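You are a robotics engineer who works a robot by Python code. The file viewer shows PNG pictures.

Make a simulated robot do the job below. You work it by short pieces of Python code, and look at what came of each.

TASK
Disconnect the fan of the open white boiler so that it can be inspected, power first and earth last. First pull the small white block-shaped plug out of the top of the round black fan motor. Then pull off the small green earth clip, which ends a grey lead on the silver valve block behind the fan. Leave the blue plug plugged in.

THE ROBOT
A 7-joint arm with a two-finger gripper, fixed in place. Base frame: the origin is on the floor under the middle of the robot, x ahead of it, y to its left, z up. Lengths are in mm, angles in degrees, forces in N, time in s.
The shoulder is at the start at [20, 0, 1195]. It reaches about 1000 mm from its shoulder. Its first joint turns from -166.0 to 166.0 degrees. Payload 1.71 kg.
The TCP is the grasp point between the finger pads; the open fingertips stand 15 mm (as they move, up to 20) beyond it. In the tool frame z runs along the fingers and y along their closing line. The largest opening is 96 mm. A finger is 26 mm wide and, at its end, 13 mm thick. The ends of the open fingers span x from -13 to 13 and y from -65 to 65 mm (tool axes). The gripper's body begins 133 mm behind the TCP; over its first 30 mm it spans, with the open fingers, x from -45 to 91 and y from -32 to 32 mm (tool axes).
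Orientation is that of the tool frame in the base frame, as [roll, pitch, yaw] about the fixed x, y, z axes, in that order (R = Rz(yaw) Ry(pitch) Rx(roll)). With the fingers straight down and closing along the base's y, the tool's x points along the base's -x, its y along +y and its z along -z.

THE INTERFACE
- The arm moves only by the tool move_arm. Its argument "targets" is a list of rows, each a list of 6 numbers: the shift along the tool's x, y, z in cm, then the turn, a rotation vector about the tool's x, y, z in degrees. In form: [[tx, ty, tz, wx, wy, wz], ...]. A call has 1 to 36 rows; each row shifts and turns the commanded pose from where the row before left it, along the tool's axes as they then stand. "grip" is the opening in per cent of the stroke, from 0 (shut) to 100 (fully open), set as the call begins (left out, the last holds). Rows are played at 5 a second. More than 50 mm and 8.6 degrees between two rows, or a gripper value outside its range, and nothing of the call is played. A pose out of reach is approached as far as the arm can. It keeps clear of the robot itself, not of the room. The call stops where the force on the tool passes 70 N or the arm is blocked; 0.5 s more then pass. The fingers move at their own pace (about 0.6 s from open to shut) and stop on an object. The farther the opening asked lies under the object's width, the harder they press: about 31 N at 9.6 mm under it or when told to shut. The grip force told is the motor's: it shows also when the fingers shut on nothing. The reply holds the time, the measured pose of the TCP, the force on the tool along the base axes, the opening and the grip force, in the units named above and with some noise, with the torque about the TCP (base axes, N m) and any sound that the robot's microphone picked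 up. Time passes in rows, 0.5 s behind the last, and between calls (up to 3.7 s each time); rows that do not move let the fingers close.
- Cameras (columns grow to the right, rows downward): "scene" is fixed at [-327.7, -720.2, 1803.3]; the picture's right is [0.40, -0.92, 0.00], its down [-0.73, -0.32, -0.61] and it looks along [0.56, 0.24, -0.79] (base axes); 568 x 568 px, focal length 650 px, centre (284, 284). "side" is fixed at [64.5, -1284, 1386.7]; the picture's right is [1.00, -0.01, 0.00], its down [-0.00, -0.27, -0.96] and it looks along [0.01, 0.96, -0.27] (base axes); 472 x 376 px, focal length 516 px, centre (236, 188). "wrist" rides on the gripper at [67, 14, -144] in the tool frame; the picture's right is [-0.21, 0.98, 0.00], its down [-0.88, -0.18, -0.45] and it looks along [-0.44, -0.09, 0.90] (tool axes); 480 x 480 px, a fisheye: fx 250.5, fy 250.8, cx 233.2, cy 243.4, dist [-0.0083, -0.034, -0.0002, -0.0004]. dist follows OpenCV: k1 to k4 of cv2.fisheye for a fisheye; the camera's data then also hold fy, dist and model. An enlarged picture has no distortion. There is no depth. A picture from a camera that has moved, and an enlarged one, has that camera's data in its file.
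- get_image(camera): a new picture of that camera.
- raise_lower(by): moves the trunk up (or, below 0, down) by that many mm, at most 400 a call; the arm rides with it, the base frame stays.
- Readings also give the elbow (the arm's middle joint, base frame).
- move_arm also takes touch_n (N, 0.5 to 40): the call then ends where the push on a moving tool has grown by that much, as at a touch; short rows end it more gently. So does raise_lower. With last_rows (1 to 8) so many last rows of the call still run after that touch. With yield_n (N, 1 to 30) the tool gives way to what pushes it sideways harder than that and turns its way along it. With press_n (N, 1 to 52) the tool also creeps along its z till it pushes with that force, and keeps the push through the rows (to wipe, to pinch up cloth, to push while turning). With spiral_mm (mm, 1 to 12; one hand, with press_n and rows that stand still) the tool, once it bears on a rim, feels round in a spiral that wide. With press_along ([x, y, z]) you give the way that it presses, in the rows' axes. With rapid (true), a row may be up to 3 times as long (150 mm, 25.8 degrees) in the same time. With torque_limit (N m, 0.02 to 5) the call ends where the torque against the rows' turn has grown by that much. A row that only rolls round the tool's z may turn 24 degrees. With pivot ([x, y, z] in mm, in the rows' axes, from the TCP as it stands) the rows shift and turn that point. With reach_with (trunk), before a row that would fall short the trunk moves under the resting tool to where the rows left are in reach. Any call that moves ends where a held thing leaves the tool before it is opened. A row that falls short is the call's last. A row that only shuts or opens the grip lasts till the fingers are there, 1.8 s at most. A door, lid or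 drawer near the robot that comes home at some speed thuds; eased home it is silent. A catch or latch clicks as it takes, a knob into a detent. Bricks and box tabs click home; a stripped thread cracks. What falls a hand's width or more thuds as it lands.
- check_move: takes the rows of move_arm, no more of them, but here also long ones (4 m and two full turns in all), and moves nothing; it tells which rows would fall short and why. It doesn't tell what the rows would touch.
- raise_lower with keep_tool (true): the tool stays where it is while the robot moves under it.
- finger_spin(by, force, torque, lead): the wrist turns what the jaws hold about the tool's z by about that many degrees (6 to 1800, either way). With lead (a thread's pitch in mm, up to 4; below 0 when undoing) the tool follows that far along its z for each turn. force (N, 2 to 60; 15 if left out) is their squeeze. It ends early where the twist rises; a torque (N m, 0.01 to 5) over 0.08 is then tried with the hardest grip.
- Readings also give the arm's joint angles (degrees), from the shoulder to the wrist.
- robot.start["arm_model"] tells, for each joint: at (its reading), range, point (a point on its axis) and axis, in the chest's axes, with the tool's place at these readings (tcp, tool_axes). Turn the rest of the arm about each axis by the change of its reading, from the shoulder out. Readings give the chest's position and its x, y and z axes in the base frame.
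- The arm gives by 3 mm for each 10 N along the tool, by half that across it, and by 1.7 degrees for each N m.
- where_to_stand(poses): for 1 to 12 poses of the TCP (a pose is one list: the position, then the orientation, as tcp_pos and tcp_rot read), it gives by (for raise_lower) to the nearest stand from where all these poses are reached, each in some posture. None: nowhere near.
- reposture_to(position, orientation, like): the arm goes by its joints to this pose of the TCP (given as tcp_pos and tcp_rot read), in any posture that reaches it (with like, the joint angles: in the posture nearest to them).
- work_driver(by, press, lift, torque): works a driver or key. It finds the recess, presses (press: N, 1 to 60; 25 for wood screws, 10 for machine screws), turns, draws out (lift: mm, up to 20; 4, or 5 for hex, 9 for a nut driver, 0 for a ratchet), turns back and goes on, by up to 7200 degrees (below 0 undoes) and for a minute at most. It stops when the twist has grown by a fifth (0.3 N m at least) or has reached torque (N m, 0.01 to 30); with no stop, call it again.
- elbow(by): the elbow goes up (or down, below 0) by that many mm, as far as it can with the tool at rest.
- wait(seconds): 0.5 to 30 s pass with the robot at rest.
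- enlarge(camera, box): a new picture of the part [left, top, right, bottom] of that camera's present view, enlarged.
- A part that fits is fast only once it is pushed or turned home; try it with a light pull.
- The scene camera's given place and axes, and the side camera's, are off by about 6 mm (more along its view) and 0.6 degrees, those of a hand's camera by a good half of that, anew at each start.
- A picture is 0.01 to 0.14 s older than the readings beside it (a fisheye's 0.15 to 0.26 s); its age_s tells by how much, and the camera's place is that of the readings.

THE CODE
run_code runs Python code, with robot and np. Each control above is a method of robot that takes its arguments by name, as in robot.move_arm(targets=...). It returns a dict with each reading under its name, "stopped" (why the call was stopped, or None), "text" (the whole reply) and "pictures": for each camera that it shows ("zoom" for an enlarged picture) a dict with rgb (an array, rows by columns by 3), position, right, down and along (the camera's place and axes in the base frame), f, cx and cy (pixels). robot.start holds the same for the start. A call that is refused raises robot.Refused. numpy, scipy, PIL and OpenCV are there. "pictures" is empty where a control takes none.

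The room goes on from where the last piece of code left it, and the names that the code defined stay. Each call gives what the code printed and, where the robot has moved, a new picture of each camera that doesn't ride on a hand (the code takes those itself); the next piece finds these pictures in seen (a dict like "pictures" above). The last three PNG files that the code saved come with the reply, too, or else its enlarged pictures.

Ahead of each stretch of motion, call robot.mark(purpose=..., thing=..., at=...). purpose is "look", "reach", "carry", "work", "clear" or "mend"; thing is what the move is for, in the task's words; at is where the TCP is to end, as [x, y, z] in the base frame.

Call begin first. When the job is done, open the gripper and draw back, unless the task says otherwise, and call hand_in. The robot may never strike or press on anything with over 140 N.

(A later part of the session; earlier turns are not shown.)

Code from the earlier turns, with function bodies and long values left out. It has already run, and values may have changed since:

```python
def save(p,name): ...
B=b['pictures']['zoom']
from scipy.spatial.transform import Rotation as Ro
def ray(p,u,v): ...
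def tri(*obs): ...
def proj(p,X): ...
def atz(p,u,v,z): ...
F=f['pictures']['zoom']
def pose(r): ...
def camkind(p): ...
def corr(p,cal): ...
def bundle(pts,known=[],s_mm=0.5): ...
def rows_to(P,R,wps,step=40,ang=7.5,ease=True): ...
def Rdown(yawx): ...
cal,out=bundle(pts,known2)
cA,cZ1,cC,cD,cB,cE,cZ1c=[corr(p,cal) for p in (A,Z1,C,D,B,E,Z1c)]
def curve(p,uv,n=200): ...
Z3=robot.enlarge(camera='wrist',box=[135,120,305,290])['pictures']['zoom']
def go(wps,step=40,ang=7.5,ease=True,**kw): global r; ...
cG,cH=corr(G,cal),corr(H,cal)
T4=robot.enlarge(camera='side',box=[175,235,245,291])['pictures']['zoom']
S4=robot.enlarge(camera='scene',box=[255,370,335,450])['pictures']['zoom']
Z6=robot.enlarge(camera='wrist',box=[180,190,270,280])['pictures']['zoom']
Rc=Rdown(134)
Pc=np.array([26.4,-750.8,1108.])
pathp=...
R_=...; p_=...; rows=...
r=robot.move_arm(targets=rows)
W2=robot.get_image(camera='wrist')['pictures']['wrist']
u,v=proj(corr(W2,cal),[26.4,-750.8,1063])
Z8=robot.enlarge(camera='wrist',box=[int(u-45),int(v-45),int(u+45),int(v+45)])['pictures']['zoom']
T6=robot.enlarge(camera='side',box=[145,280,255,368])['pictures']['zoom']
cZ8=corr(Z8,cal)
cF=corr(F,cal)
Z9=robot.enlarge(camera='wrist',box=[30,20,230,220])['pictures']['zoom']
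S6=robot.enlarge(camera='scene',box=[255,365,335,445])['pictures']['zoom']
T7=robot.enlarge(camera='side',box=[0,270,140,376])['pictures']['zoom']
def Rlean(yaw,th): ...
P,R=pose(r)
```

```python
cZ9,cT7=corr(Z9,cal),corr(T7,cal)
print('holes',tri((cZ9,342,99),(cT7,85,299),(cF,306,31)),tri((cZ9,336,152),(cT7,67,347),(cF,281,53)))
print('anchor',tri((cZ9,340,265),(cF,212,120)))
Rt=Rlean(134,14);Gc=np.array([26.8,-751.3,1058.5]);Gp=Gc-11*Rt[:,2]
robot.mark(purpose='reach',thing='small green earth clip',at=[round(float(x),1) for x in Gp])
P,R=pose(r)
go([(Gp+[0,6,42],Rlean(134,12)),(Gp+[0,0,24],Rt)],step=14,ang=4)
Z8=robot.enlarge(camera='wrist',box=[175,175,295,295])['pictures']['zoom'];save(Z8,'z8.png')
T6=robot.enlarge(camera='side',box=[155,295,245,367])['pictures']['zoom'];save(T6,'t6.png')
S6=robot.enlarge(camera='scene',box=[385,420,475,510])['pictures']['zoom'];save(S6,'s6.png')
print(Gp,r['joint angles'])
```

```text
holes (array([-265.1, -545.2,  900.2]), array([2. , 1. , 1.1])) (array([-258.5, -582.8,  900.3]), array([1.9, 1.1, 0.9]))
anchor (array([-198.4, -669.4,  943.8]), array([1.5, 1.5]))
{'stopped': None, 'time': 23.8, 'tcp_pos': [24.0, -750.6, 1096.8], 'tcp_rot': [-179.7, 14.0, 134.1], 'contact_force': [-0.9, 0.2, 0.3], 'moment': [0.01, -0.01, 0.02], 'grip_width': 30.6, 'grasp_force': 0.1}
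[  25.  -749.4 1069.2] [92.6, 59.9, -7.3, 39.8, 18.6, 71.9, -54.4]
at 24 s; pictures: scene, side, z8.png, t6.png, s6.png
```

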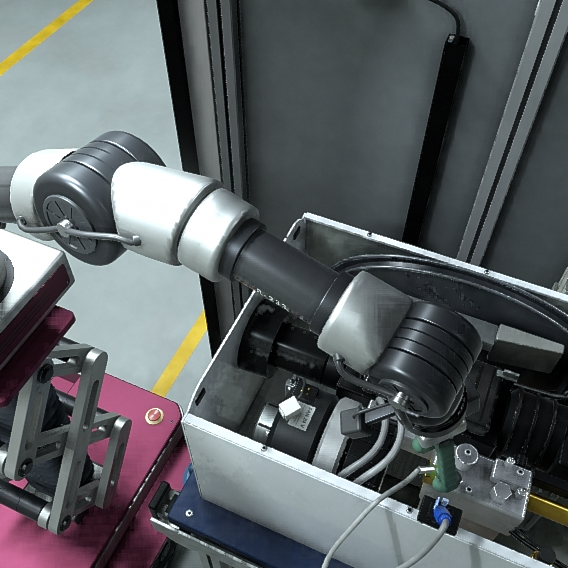

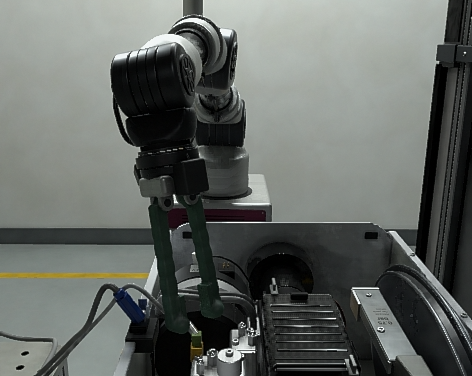

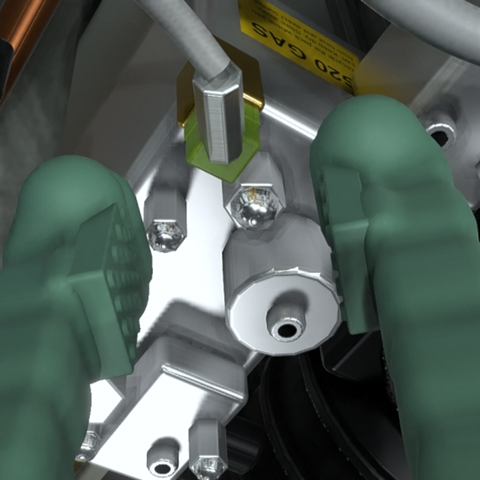

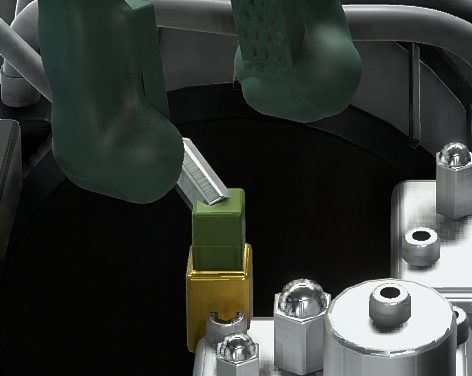

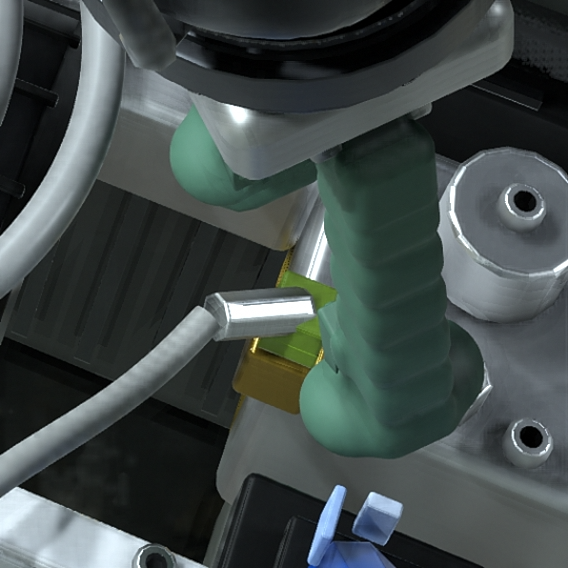

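```python
cZ8=corr(Z8,cal);cT6=corr(T6,cal)
cs=[atz(cZ8,*uv,1063.3) for uv in [(186,161),(232,183),(259,146)]]
print(cs,(cs[0]+cs[2])/2)
print(tri((cZ8,186,161),(cT6,194,214)),tri((cZ8,232,183),(cT6,243,213)),tri((cZ8,259,146),(cT6,244,189)))
P,R=pose(r)
for s in (-1,1):
    X=P+R@np.array([0,s*15.3,11]);print('pad',X,proj(cZ8,X),proj(cT6,X))
```

```text
[array([  21.2, -758.2, 1063.3]), array([  31.6, -757.9, 1063.3]), array([  31.4, -748.1, 1063.3])] [  26.3 -753.1 1063.3]
(array([  21.2, -757.6, 1064.3]), array([0.4, 0.4])) (array([  31.7, -757.3, 1064.3]), array([0.5, 0.5])) (array([  31.5, -747.5, 1064.2]), array([0.5, 0.5]))
pad [  14.8 -763.2 1086.2] [140.5 238.6] [158.2 138. ]
pad [  36.8 -741.9 1086. ] [313.9 205.8] [266.3  88.5]
at 24 s; pictures: none, as the robot has not moved
```

```python
P,R=pose(r)
go([(P+[0.7,0,-26.5],R)],step=8,touch_n=4,grip=26)
Z8=robot.enlarge(camera='wrist',box=[175,175,295,295])['pictures']['zoom'];save(Z8,'z8.png')
T6=robot.enlarge(camera='side',box=[155,300,245,372])['pictures']['zoom'];save(T6,'t6.png')
S6=robot.enlarge(camera='scene',box=[385,430,475,520])['pictures']['zoom'];save(S6,'s6.png')
```

```text
{'stopped': None, 'time': 25.6, 'tcp_pos': [26.2, -749.6, 1070.0], 'tcp_rot': [-179.5, 14.1, 134.3], 'contact_force': [0.5, -0.1, 0.5], 'moment': [-0.01, 0.01, -0.02], 'grip_width': 24.2, 'grasp_force': 0.1}
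at 26 s; pictures: scene, side, z8.png, t6.png, s6.png
```

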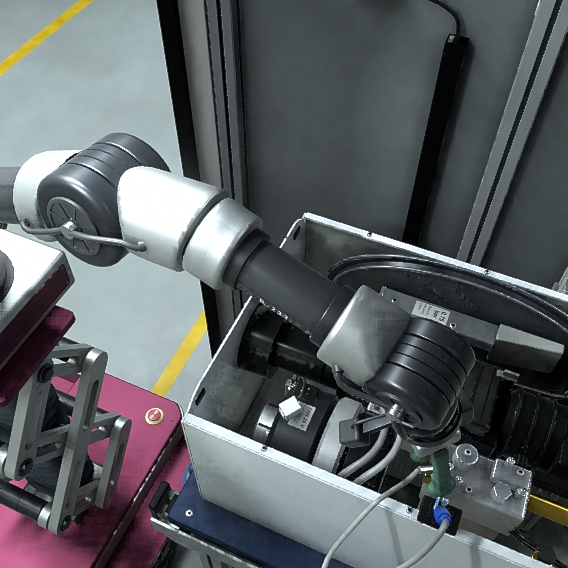

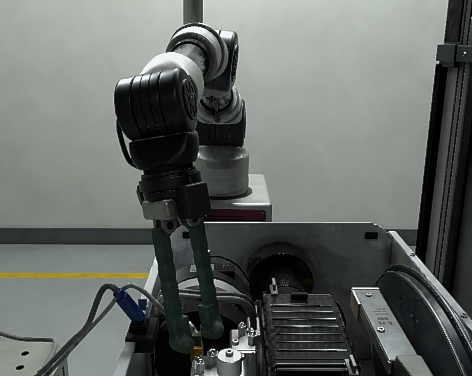

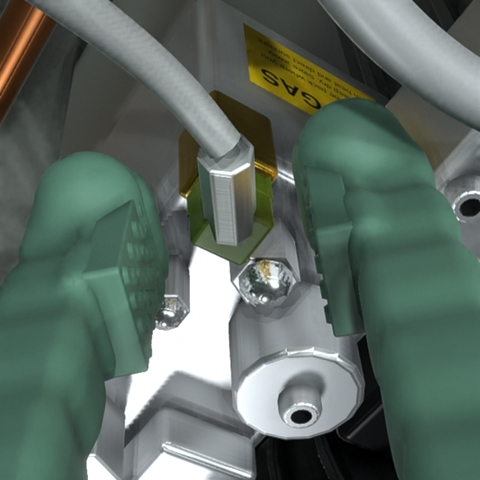

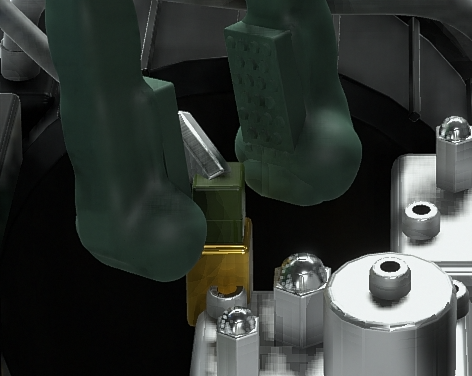

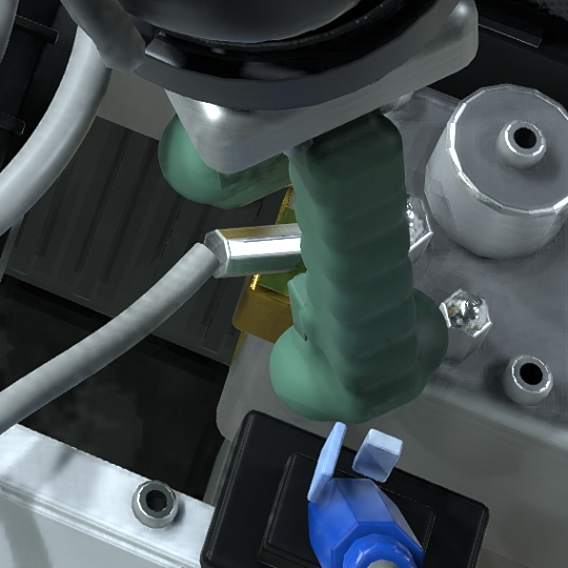

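```python
r=robot.move_arm(targets=[[0,0,0,0,0,0]],grip=0);print(r['text'])
Z8=robot.enlarge(camera='wrist',box=[185,185,285,285])['pictures']['zoom'];save(Z8,'z8.png')
T6=robot.enlarge(camera='side',box=[155,300,245,372])['pictures']['zoom'];save(T6,'t6.png')
```

```text
time: 26.1
tcp_pos: [24.5, -750.5, 1069.9]
tcp_rot: [-179.7, 14.1, 134.1]
contact_force: [-2.3, -1.0, 0.5]
mean force: [-0.06, -0.62, 0.11]
moment: [0.07, -0.09, 0.01]
grip_width: 15.5
grasp_force: 30.4
joint angles: [92.5, 60.7, -6.9, 42.7, 18.8, 68.4, -55.1]
elbow: [2.0, -370.0, 1355.4]
joints allow a turn about the tool's z of: [240.0, -130.0]
trunk travel left (down, up): [-275.0, 111.0]
chest position: [19.6, -0.7, 1193.7]
chest axes: [[0.9999, 0.0, -0.0163], [0.0, 1.0, 0.0001], [0.0163, -0.0001, 0.9999]]
at 26 s; pictures: scene, side, z8.png, t6.png
```

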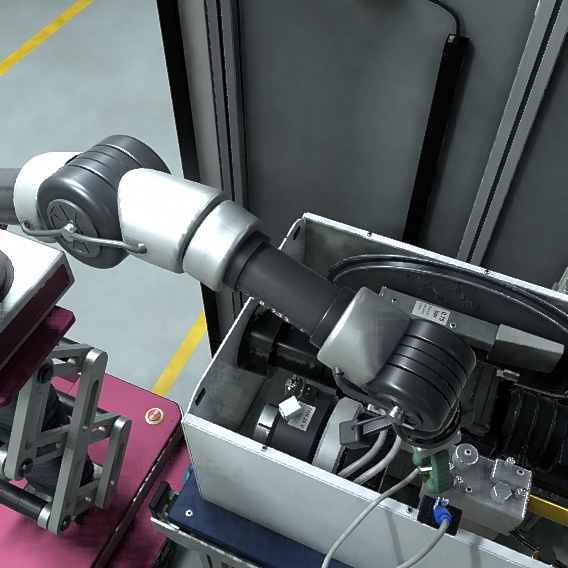

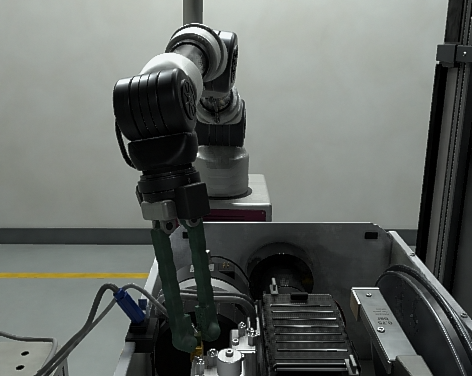

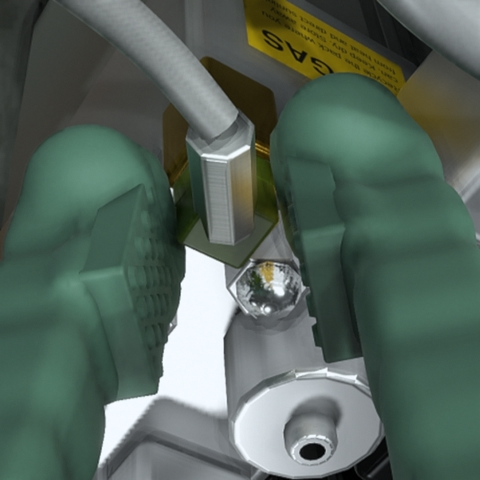

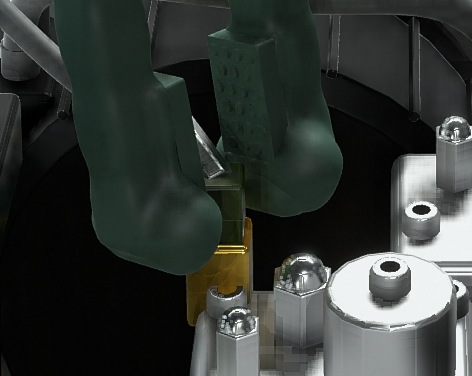

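```python
P,R=pose(r)
robot.mark(purpose='work',thing='small green earth clip',at=[24.5,-750.5,1088])
go([(P+[0,0,18],R)],step=3,ease=False,touch_n=28)
Z8=robot.enlarge(camera='wrist',box=[175,165,295,285])['pictures']['zoom'];save(Z8,'z8.png')
T6=robot.enlarge(camera='side',box=[110,270,240,374])['pictures']['zoom'];save(T6,'t6.png')
S6=robot.enlarge(camera='scene',box=[310,398,480,568])['pictures']['zoom'];save(S6,'s6.png')
```

```text
{'stopped': None, 'time': 27.8, 'tcp_pos': [23.5, -750.2, 1087.1], 'tcp_rot': [-179.8, 14.1, 134.3], 'contact_force': [0.5, -0.6, -0.6], 'moment': [-0.03, 0.0, 0.0], 'grip_width': 15.5, 'grasp_force': 31.2}
  > heard: pop
at 28 s; pictures: scene, side, z8.png, t6.png, s6.png
```

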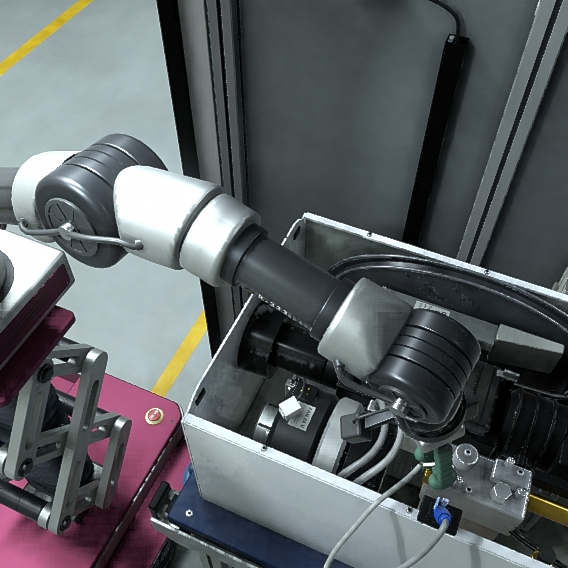

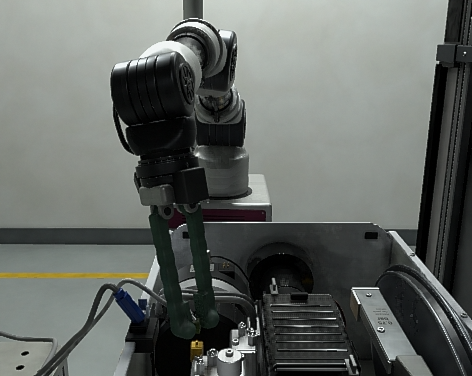

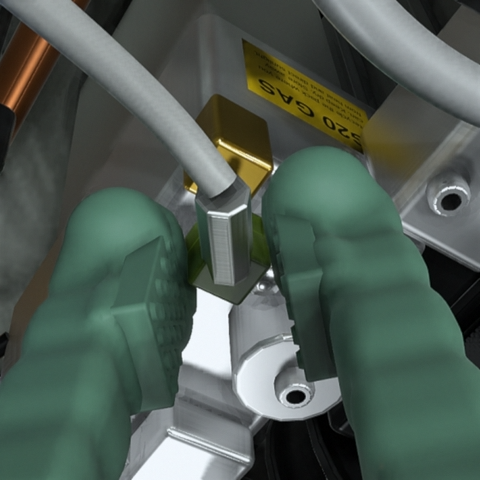

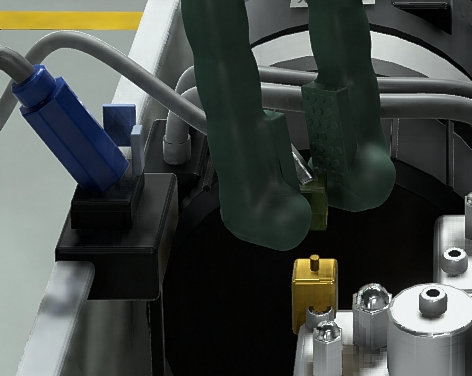

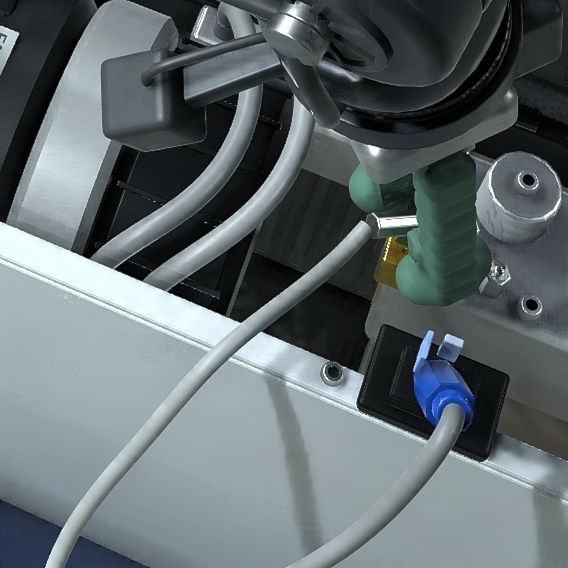

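```python
def match(p1,uvs,p2,c2):
    ch=curve(p2,c2)
    for uv in uvs:
        res=[tri((p1,*uv),(p2,*q)) for q in ch];e=np.array([x[1][0] for x in res]);i_=e.argmin()
        print('  ',uv,res[i_][0],round(e[i_],1))
print('hose1');match(cG,[(256,130),(248,175),(220,220),(170,255),(125,287)],cC,[(75,168),(100,160),(160,162),(220,168),(280,175),(320,190)])
print('hose2');match(cG,[(305,160),(295,205),(265,245),(220,280),(175,307)],cC,[(70,200),(95,180),(130,178),(200,185),(270,190),(310,205),(323,245)])
W3=robot.get_image(camera='wrist')['pictures']['wrist'];save(W3,'w3.png')
Z10=robot.enlarge(camera='wrist',box=[160,20,360,220])['pictures']['zoom'];save(Z10,'z10.png')
T8=robot.enlarge(camera='side',box=[150,255,270,351])['pictures']['zoom'];save(T8,'t8.png')
for uv in [(178,125),(150,160),(135,195),(120,235)]: print('rib',uv,atz(cG,*uv,1055),atz(cG,*uv,1062))
for uv in [(110,200),(240,355),(300,70)]: print(atz(cZ9,*uv,900))
print('table',[atz(cZ9,*uv,900) for uv in [(408,130),(290,478),(118,400),(212,148)]])
```

```text
hose1
   (256, 130) [  51.4 -680.  1077.9] 0.0
   (248, 175) [  29.2 -683.6 1082.3] 0.0
   (220, 220) [   7.  -679.7 1082. ] 0.1
   (170, 255) [ -11.8 -666.3 1075.8] 0.1
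   (125, 287) [ -27.1 -654.2 1065.8] 0.0
hose2
   (305, 160) [  45.4 -702.2 1080.9] 0.0
   (295, 205) [  23.7 -704.6 1084.3] 0.1
   (265, 245) [   3.7 -699.1 1083.4] 0.0
   (220, 280) [ -13.9 -687.6 1076.5] 0.1
   (175, 307) [ -24.9 -674.6 1061.8] 0.1
rib (178, 125) [  52.  -648.3 1055. ] [  48.5 -648.9 1062. ]
rib (150, 160) [  32.3 -643.2 1055. ] [  29.  -643.8 1062. ]
rib (135, 195) [  15.3 -643.  1055. ] [  12.1 -643.7 1062. ]
rib (120, 235) [  -3.3 -643.6 1055. ] [  -6.3 -644.3 1062. ]
[-453.  -765.1  900. ]
[-304.9 -847.5  900. ]
[-302.3 -553.5  900. ]
table [array([-200.9, -526.4,  900. ]), array([ -194.9, -1007.3,   900. ]), array([ -447.2, -1021.5,   900. ]), array([-364.5, -656.5,  900. ])]
at 28 s; pictures: w3.png, z10.png, t8.png
```

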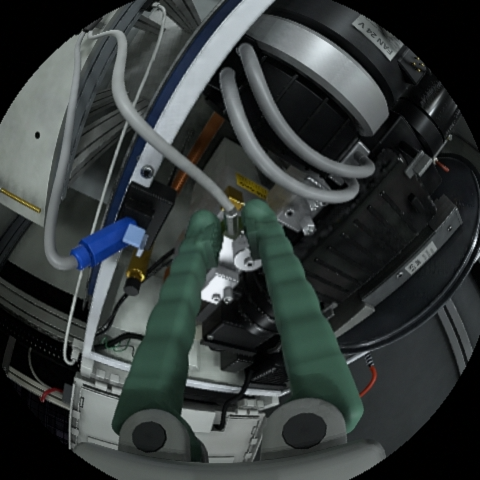

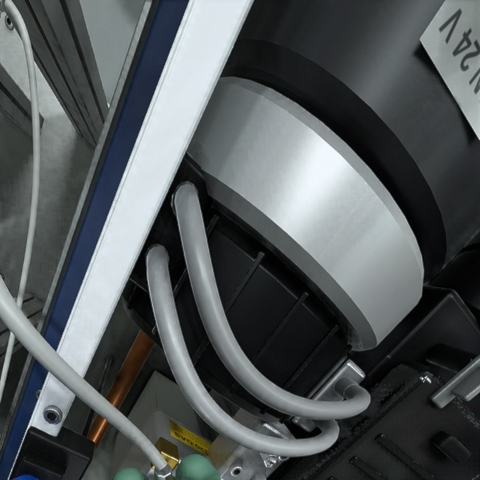

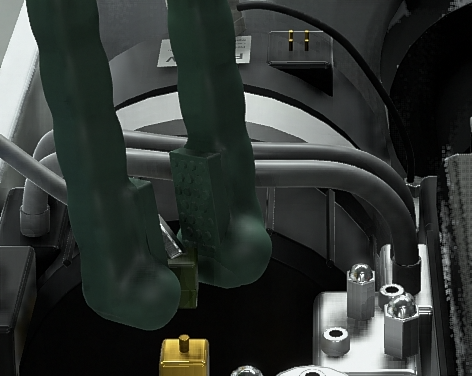

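```python
cZ10,cT8,cZ3=corr(Z10,cal),corr(T8,cal),corr(Z3,cal)
for g_ in [(178,125),(150,160),(135,195)]:
    for z_ in [(222,215),(262,253),(305,293),(332,330)]:
        X,e=tri((cG,*g_),(cZ10,*z_))
        if e[0]<1.5: print('rib',g_,z_,X,e)
print('ring -y top edge');match(cA,[(470,345),(440,400),(405,480),(385,540)][::1],cZ10,[(195,160),(235,185),(280,215),(320,250),(355,295),(376,335)])
print('ring -y top edge b');match(cA,[(515,345),(485,385),(455,445),(430,510)],cZ10,[(195,160),(235,185),(280,215),(320,250),(355,295),(376,335)])
print('ring +y top edge');match(cA,[(440,285),(405,355),(370,430),(340,510)],cZ10,[(225,80),(262,95),(320,135),(370,185),(405,240),(422,280)])
ZA=robot.enlarge(camera='scene',box=[305,385,405,485])['pictures']['zoom'];save(ZA,'za.png')
```

```text
rib (178, 125) (332, 330) [  71.6 -645.5 1017.3] [0.8 0.8]
ring -y top edge
   (470, 345) [  81.6 -622.3  989.4] 0.1
   (440, 400) [  63.5 -620.2  985.7] 0.1
   (405, 480) [  37.8 -619.7  982.6] 0.0
   (385, 540) [  19.6 -621.   980.8] 0.0
ring -y top edge b
   (515, 345) [  44.4 -642.6 1073.7] 0.0
   (485, 385) [  36.5 -638.2 1061.3] 0.1
   (455, 445) [  19.3 -636.7 1057.2] 0.1
   (430, 510) [   3.7 -636.3 1048.5] 0.0
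ring +y top edge
   (440, 285) [  66.4 -614.9 1047.2] 0.1
   (405, 355) [  39.7 -614.7 1053.7] 0.0
   (370, 430) [  16.9 -613.9 1051.2] 0.0
   (340, 510) [  -4.1 -614.3 1043.9] 0.1
at 28 s; pictures: za.png
```

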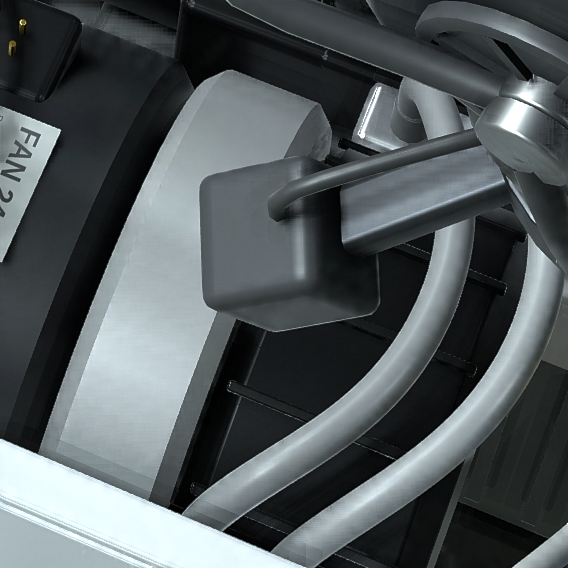

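```python
def aty(p,u,v,y):
    o,d=ray(p,u,v);return o+d*(y-o[1])/d[1]
cZA=corr(ZA,cal)
print('ring',aty(cC,185,131,-615),aty(cC,185,148,-637),aty(cC,185,159,-641))
for a_ in [(503,288),(476,370),(229,385),(340,143),(522,238)]:
    for c_ in [(135,228),(185,217),(233,222),(275,237)]:
        X,e=tri((cZA,*a_),(cC,*c_))
        if e[0]<1.5: print('rib -y end',a_,c_,X,e)
for a_ in [(229,385),(340,143),(190,487)]:
    for z_ in [(222,215),(262,253),(305,293),(332,330)]:
        X,e=tri((cZA,*a_),(cZ10,*z_))
        if e[0]<2: print('rib +y end',a_,z_,X,e)
for X in ([23,-643,1050],[23,-643,1045],[23,-690,1050],[23,-690,1045],[23,-637,1057]):
    print(X,proj(cZ10,X),proj(cZA,X),proj(cC,X),proj(cZ3,X),proj(cG,X))
```

```text
ring [  23.8 -615.  1066.5] [  25.  -637.  1067.8] [  25.2 -641.  1063.7]
rib -y end (503, 288) (233, 222) [  50.2 -694.5 1058.1] [0.5 0.5]
rib -y end (476, 370) (185, 217) [  28.  -695.3 1061.3] [0.3 0.3]
rib +y end (229, 385) (262, 253) [   7.1 -647.8 1050.9] [0.5 0.5]
rib +y end (190, 487) (222, 215) [ -12.1 -646.6 1037.5] [0.1 0.1]
[23, -643, 1050] [298.4 266.3] [236.2 317.8] [180.6 185.5] [226.5 413.4] [140.8 184.2]
[23, -643, 1045] [294.  265.8] [234.4 327.5] [180.8 194.4] [227.4 407.6] [139.9 189.4]
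[23, -690, 1050] [225.4 368.6] [439.2 400.8] [174.7 233.2] [251.4 495.6] [248.8 228.4]
[23, -690, 1045] [223.5 365.6] [436.5 410.2] [174.8 242.7] [251.9 489. ] [247.3 233.4]
[23, -637, 1057] [317.2 250.4] [212.9 293.6] [181.1 167.4] [221.7 410.3] [128.4 171.3]
at 28 s; pictures: none, as the robot has not moved
```

```python
P,R=pose(r)
robot.mark(purpose='carry',thing='small green earth clip',at=[22.5,-625.5,1086])
pathp=[([23.4,-749,1097],Rlean(134.5,14)),([23.2,-742,1112],Rlean(136,14)),([23,-725,1122],Rlean(140,14)),([22.8,-702,1125],Rlean(146,14)),([22.6,-678,1124],Rlean(152,14)),([22.5,-655,1120],Rlean(158,14)),([22.5,-637,1112],Rlean(162,14)),([22.5,-628,1103],Rlean(164,14)),([22.5,-625.5,1096],Rlean(165,14))]
rows=[];p_,R_=P,R
for w_ in pathp:
    rows+=rows_to(p_,R_,[w_],step=49,ang=8.4,ease=False);p_,R_=np.array(w_[0],float),w_[1]
ck=robot.check_move(targets=rows)['text'];print(ck)
if 'every row' in ck:
    r=robot.move_arm(targets=rows);print(r['text'])
Z8=robot.enlarge(camera='wrist',box=[140,110,320,290])['pictures']['zoom'];save(Z8,'z8.png')
T6=robot.enlarge(camera='side',box=[120,230,250,334])['pictures']['zoom'];save(T6,'t6.png')
S6=robot.enlarge(camera='scene',box=[250,370,420,540])['pictures']['zoom'];save(S6,'s6.png')
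```

```text
every row is in reach
time: 30.7
tcp_pos: [24.3, -624.4, 1095.5]
tcp_rot: [-179.9, 14.1, 165.1]
contact_force: [-0.3, -0.4, 0.5]
moment: [-0.02, 0.0, -0.03]
grip_width: 15.5
grasp_force: 31.0
joint angles: [98.1, 41.8, 1.4, 76.2, 16.0, 61.0, -89.9]
elbow: [-21.0, -295.4, 1467.2]
joints allow a turn about the tool's z of: [290.0, -130.0]
trunk travel left (down, up): [-275.0, 111.0]
chest position: [19.9, -0.6, 1193.7]
chest axes: [[0.9999, 0.0, -0.0165], [0.0, 1.0, 0.0001], [0.0165, -0.0001, 0.9999]]
at 33 s; pictures: scene, side, z8.png, t6.png, s6.png
```

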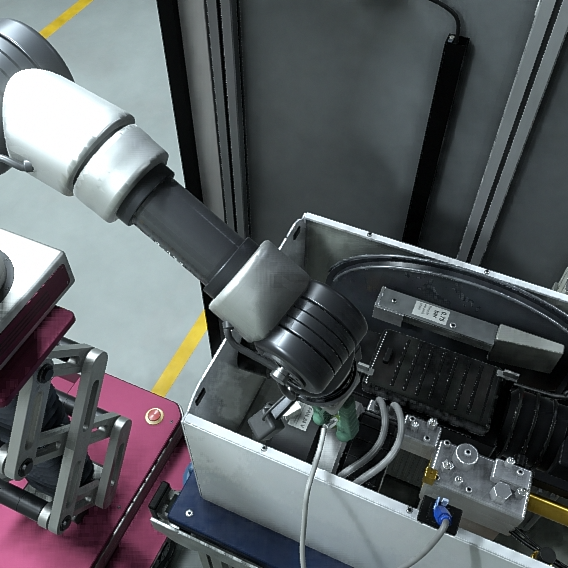

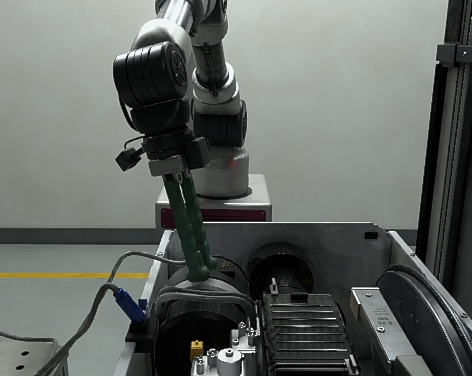

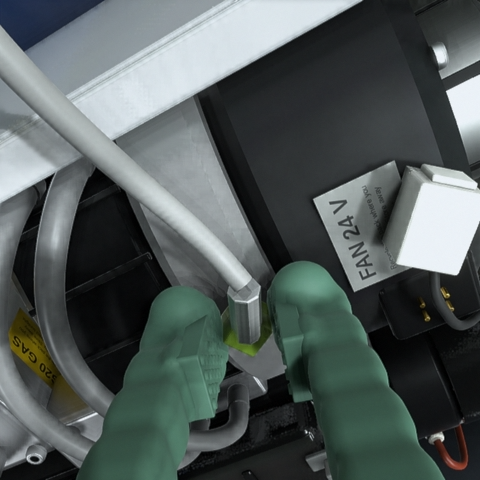

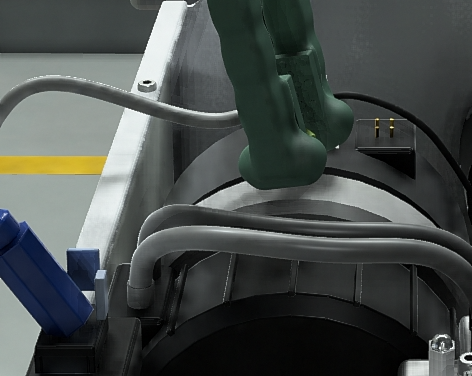

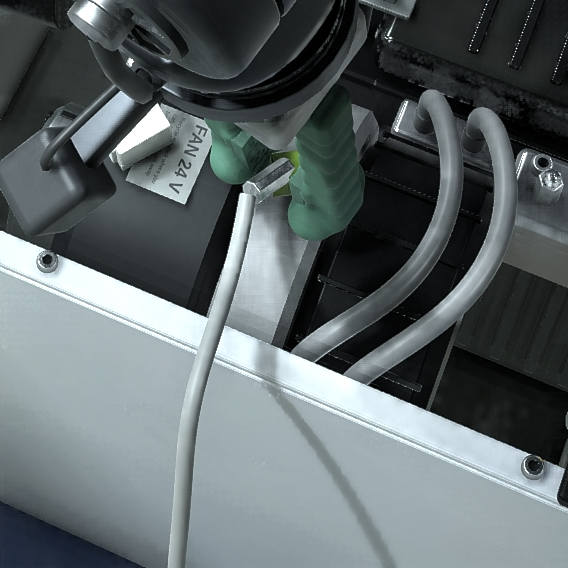

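```python
cZ8=corr(Z8,cal)
print('ring edges',atz(cZ8,243,240,1066),atz(cZ8,168,268,1066),atz(cZ8,222,190,1064),atz(cZ8,150,225,1064))
P,R=pose(r)
Pl=P+[-1.5,-0.8,-4]
rows=rows_to(P,R,[(Pl,R)],ease=False)+rows_to(Pl,R,[(Pl+[0,0,-10.5],R)],step=1.5,ease=False)
r=robot.move_arm(targets=rows,touch_n=2.5);print(r['text'])
Z8=robot.enlarge(camera='wrist',box=[160,150,300,290])['pictures']['zoom'];save(Z8,'z8.png')
T6=robot.enlarge(camera='side',box=[150,240,240,312])['pictures']['zoom'];save(T6,'t6.png')
S6=robot.enlarge(camera='scene',box=[290,385,380,475])['pictures']['zoom'];save(S6,'s6.png')
```

```text
ring edges [  10. -617. 1066.] [   7.8 -641.5 1066. ] [  -5.6 -615.7 1064. ] [  -5.9 -639.2 1064. ]
time: 35.1
tcp_pos: [23.3, -627.5, 1089.8]
tcp_rot: [-180.0, 14.0, 165.0]
contact_force: [-0.6, -0.5, -0.5]
moment: [0.0, -0.05, -0.04]
grip_width: 15.5
grasp_force: 30.7
joint angles: [98.2, 42.3, 1.4, 76.2, 16.0, 60.6, -90.0]
elbow: [-19.7, -297.2, 1466.2]
joints allow a turn about the tool's z of: [290.0, -130.0]
trunk travel left (down, up): [-274.0, 112.0]
chest position: [19.8, -0.7, 1193.7]
chest axes: [[0.9999, 0.0, -0.0164], [0.0, 1.0, 0.0001], [0.0164, -0.0001, 0.9999]]
stopped in row 5: the force on the tool changed by as much as was asked; the commanded pose now lies on the row's line, as far along as the tool got
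at 35 s; pictures: scene, side, z8.png, t6.png, s6.png
```

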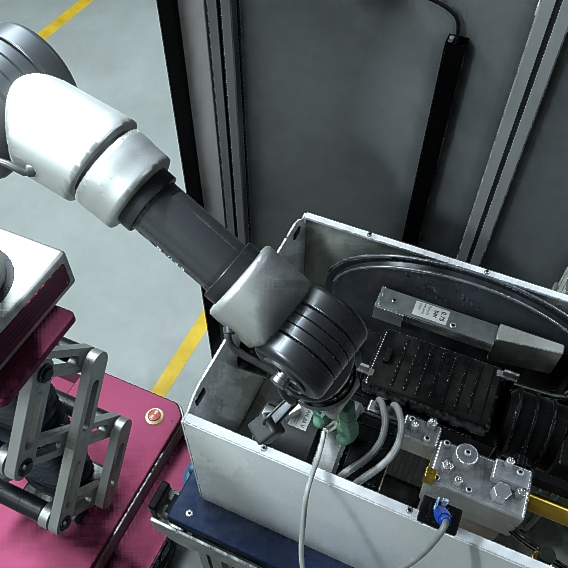

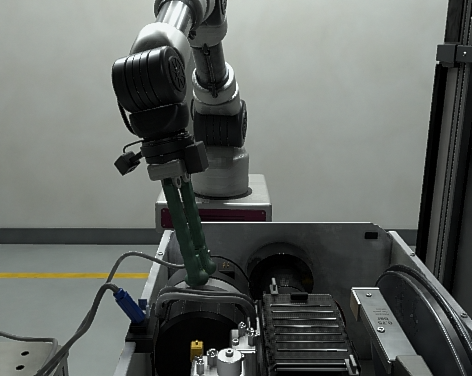

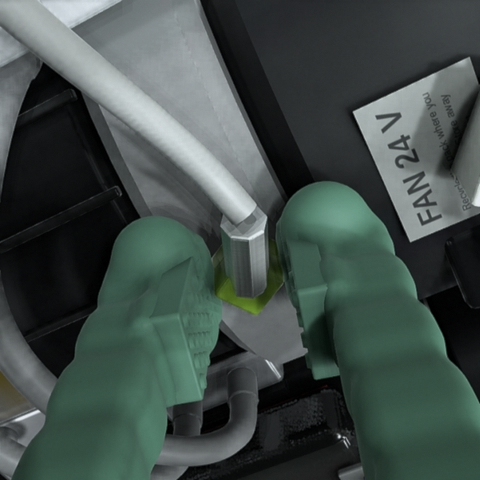

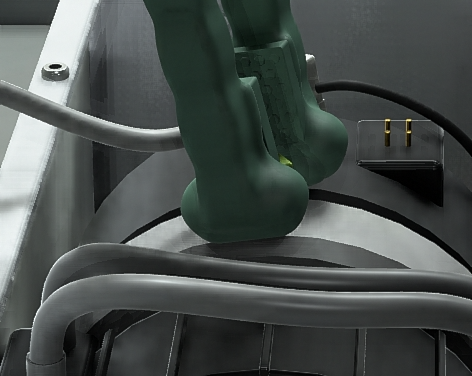

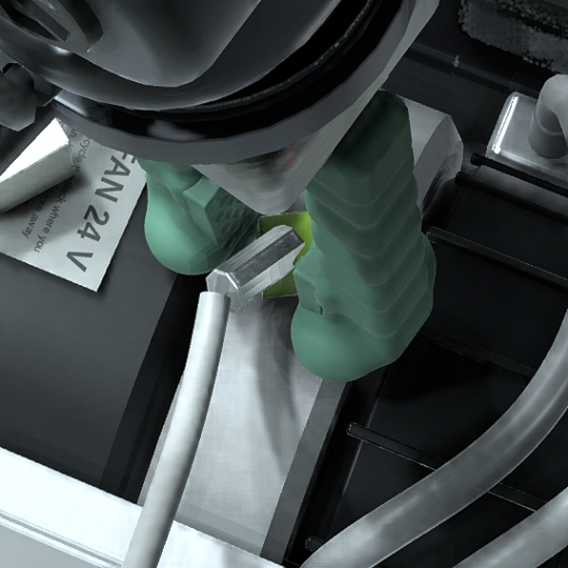

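```python
robot.mark(purpose='clear',thing='small green earth clip',at=[10,-600,1200])
r=robot.move_arm(targets=[[0,0,0,0,0,0]]*3,grip=30);print(r['text'])
Z8=robot.enlarge(camera='wrist',box=[160,150,300,290])['pictures']['zoom'];save(Z8,'z8.png')
T6=robot.enlarge(camera='side',box=[150,240,240,312])['pictures']['zoom'];save(T6,'t6.png')
S6=robot.enlarge(camera='scene',box=[290,385,380,475])['pictures']['zoom'];save(S6,'s6.png')
```

```text
time: 36.3
tcp_pos: [23.6, -627.7, 1089.6]
tcp_rot: [-179.9, 14.0, 165.1]
contact_force: [-0.4, -0.4, -0.7]
mean force: [-0.13, -0.13, -0.29]
moment: [0.03, 0.02, 0.0]
grip_width: 28.8
grasp_force: 0.0
joint angles: [98.2, 42.3, 1.3, 76.2, 16.0, 60.5, -90.0]
elbow: [-22.5, -299.9, 1469.7]
joints allow a turn about the tool's z of: [290.0, -130.0]
trunk travel left (down, up): [-274.0, 112.0]
chest position: [19.8, -0.6, 1193.7]
chest axes: [[0.9999, 0.0, -0.0164], [0.0, 1.0, 0.0001], [0.0164, -0.0001, 0.9999]]
at 36 s; pictures: scene, side, z8.png, t6.png, s6.png
```

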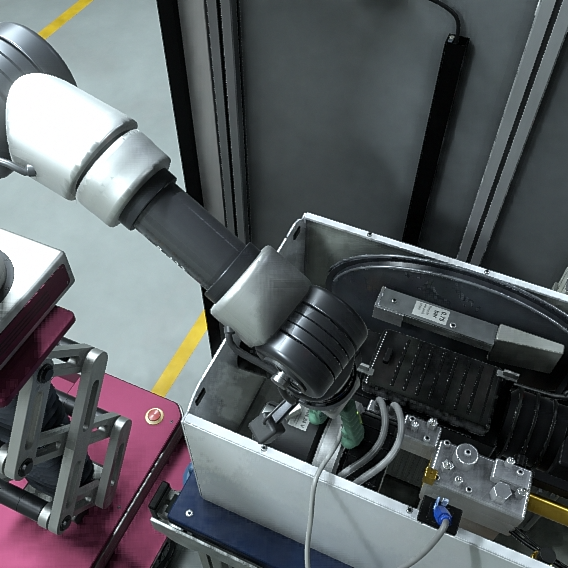

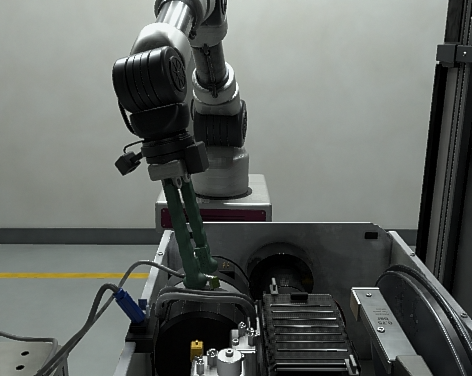

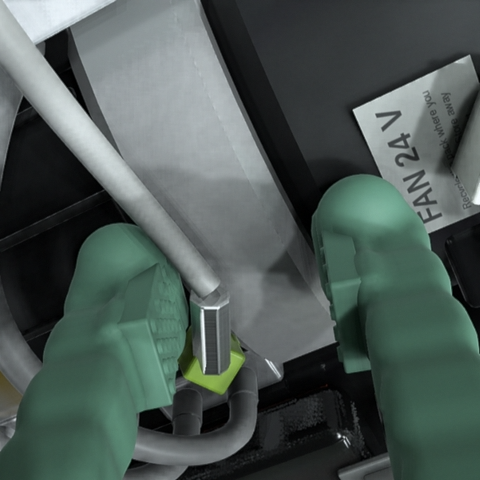

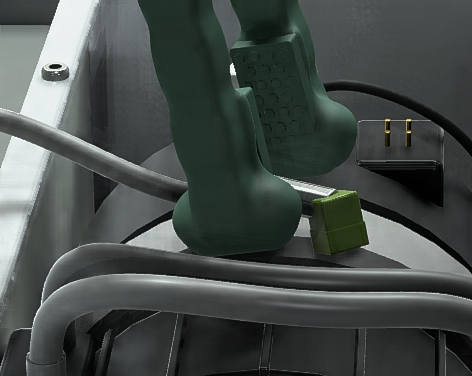

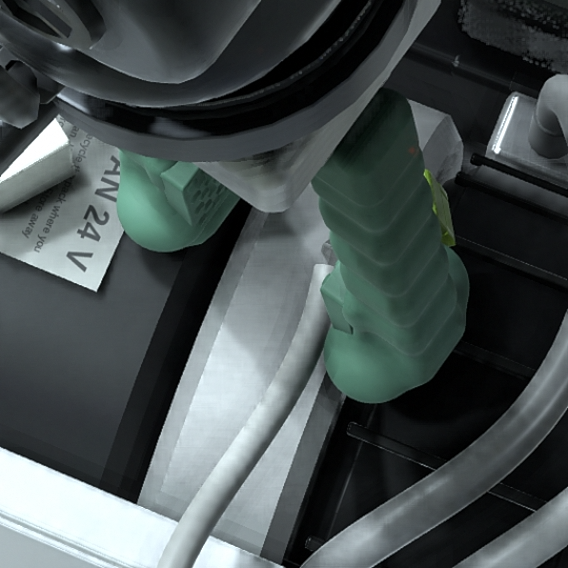

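```python
P,R=pose(r)
robot.mark(purpose='clear',thing='small green earth clip',at=[22,-615,1190])
pathp=[(P+[0,-0.5,2],R),(P+[0,-1.5,6],R),(P+[0,-2.5,12],R),(P+[0,-3,20],R),(P+[0,-3,32],R),(P+[0,-1,52],Rlean(165,13)),(P+[-0.5,4,76],Rlean(165,11)),(P+[-1,10,93],Rlean(165,9)),(P+[-1.5,12.5,100],Rlean(165,8))]
rows=[];p_,R_=P,R
for w_ in pathp:
    rows+=rows_to(p_,R_,[w_],step=49,ang=8.4,ease=False);p_,R_=np.array(w_[0],float),w_[1]
r=robot.move_arm(targets=rows);print(r['text'])
Z8=robot.enlarge(camera='wrist',box=[110,100,330,320])['pictures']['zoom'];save(Z8,'z8.png')
T6=robot.enlarge(camera='side',box=[110,235,270,363])['pictures']['zoom'];save(T6,'t6.png')
S6=robot.enlarge(camera='scene',box=[265,345,475,555])['pictures']['zoom'];save(S6,'s6.png')
```

```text
time: 38.5
tcp_pos: [21.7, -614.3, 1189.3]
tcp_rot: [-179.9, 8.0, 164.9]
contact_force: [0.7, -0.6, -0.5]
moment: [-0.01, 0.03, 0.02]
grip_width: 28.8
grasp_force: 0.1
joint angles: [94.2, 36.5, -2.1, 68.8, 10.4, 73.6, -83.5]
elbow: [-1.6, -269.7, 1496.6]
joints allow a turn about the tool's z of: [280.0, -130.0]
trunk travel left (down, up): [-274.0, 112.0]
chest position: [20.0, -0.6, 1193.7]
chest axes: [[0.9999, 0.0, -0.0166], [0.0, 1.0, 0.0001], [0.0166, -0.0001, 0.9999]]
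at 39 s; pictures: scene, side, z8.png, t6.png, s6.png
```

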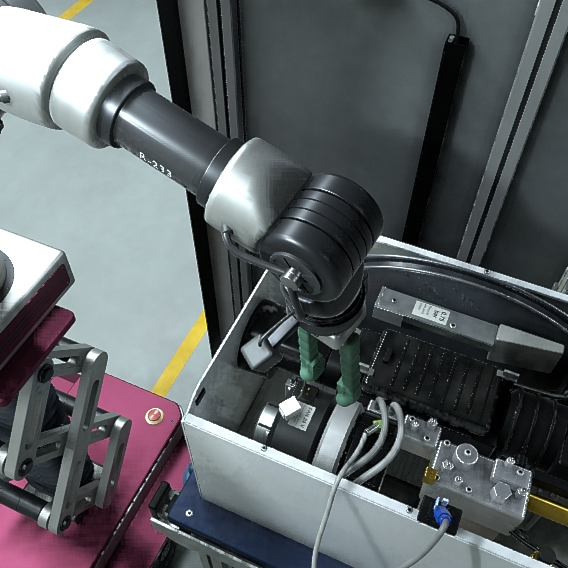

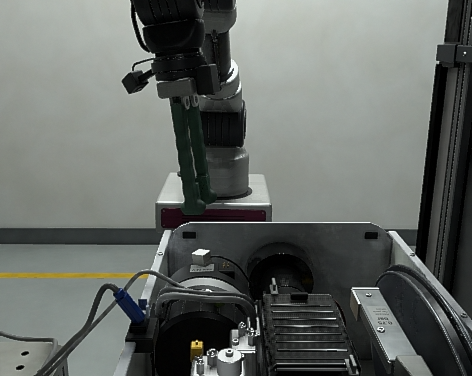

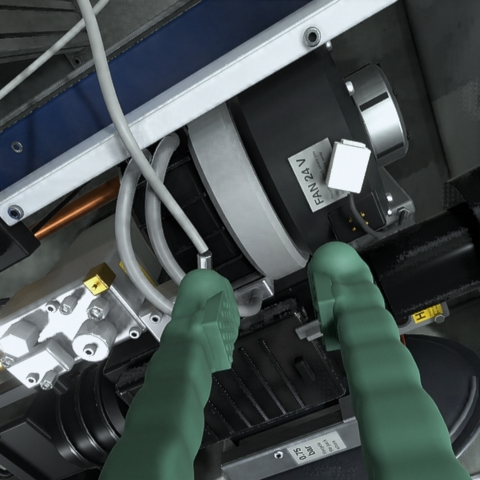

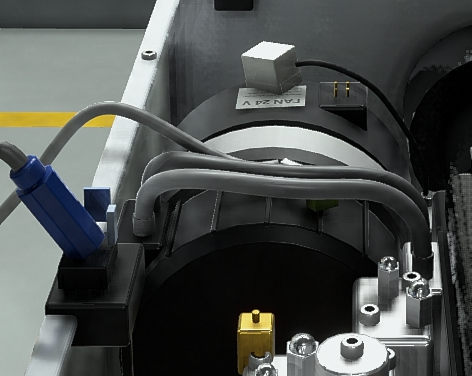

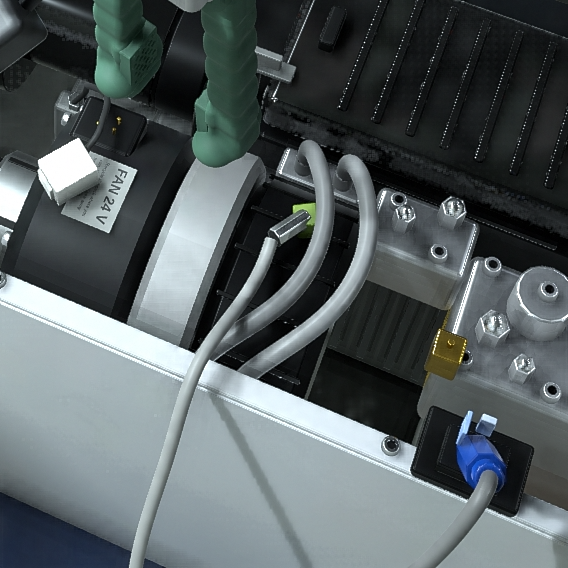

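```python
S6a=S6
P,R=pose(r)
robot.mark(purpose='clear',thing='small green earth clip',at=[22,-570,1260])
go([([22,-570,1260],Rdown(165))],step=30,grip=100)
q=robot.wait(seconds=2);print(q['text'])
S7=robot.enlarge(camera='scene',box=[265,345,475,555])['pictures']['zoom'];save(S7,'s7.png')
T7=robot.enlarge(camera='side',box=[100,235,270,371])['pictures']['zoom'];save(T7,'t7.png')
B3=robot.enlarge(camera='scene',box=[385,425,495,535])['pictures']['zoom'];save(B3,'b3.png')
def green(p):
    a=p['rgb'].astype(int);m=(a[...,1]>a[...,2]+50)&(a[...,1]>a[...,0]+15);m[:185]=0
    ys,xs=np.nonzero(m);return xs.mean(),ys.mean(),m.sum()
def blue(p):
    a=p['rgb'].astype(int);m=(a[...,2]>a[...,0]+70)
    ys,xs=np.nonzero(m);return xs.mean(),ys.mean(),m.sum()
print('clip before/after',green(S6a),green(S7));print('blue start/now',blue(B),blue(B3))
```

```text
{'stopped': None, 'time': 40.0, 'tcp_pos': [20.1, -569.3, 1261.3], 'tcp_rot': [-179.9, 0.0, 164.7], 'contact_force': [0.8, 0.3, -0.1], 'moment': [-0.04, 0.0, -0.01], 'grip_width': 96.0, 'grasp_force': 0.0}
time: 42.0
tcp_pos: [20.3, -569.5, 1261.0]
tcp_rot: [-180.0, 0.0, 164.7]
contact_force: [-0.7, -1.0, -0.6]
mean force: [-0.04, 0.06, 0.13]
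moment: [-0.05, 0.04, 0.0]
grip_width: 96.0
grasp_force: 0.1
joint angles: [89.3, 29.2, -5.2, 68.8, 3.5, 82.1, -79.0]
elbow: [19.4, -231.2, 1526.2]
trunk travel left (down, up): [-274.0, 112.0]
chest position: [19.8, -0.6, 1193.7]
chest axes: [[0.9999, 0.0, -0.0164], [0.0, 1.0, 0.0], [0.0164, 0.0, 0.9999]]
clip before/after (np.float64(306.41269841269843), np.float64(210.45238095238096), np.int64(252)) (np.float64(306.5503875968992), np.float64(210.53875968992247), np.int64(258))
blue start/now (np.float64(289.22032753672124), np.float64(459.8200236366706), np.int64(5923)) (np.float64(288.6918653813631), np.float64(458.96161001183833), np.int64(5913))
at 42 s; pictures: scene, side, s7.png, t7.png, b3.png
```

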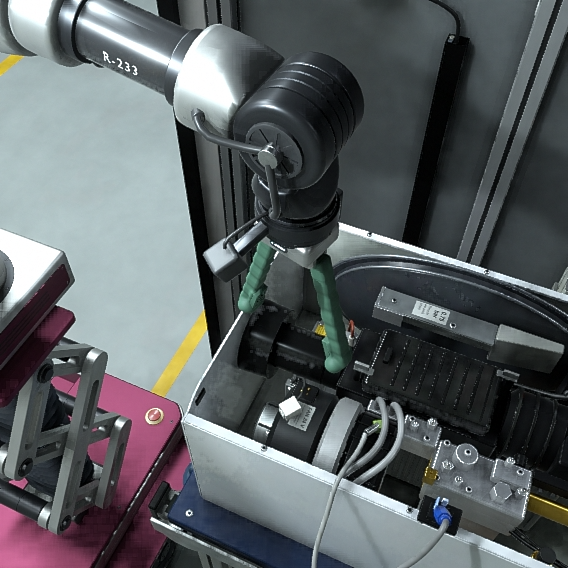

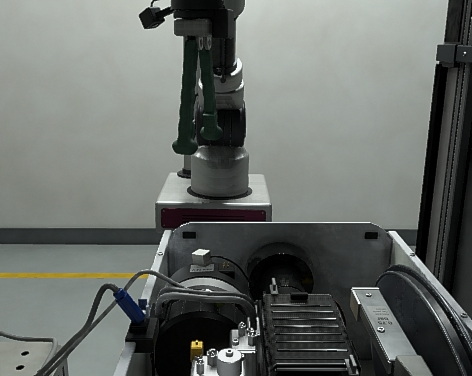

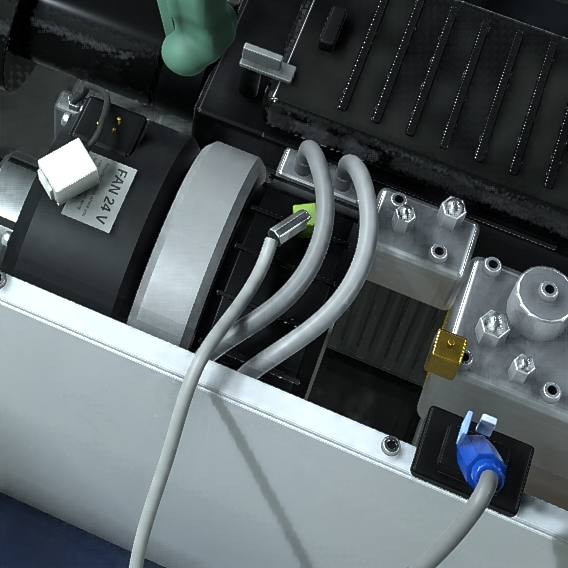

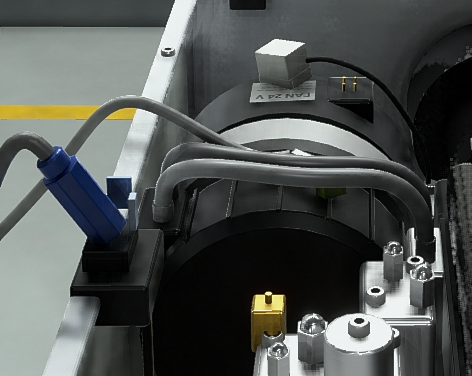

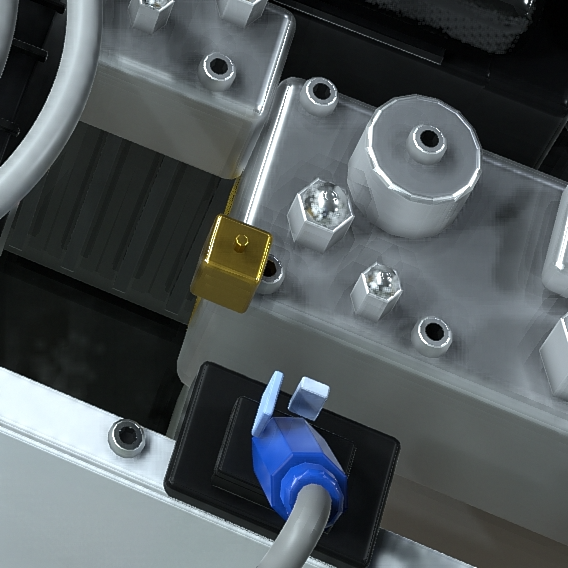

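Request:
hand_in()

```text
Handed in.
```

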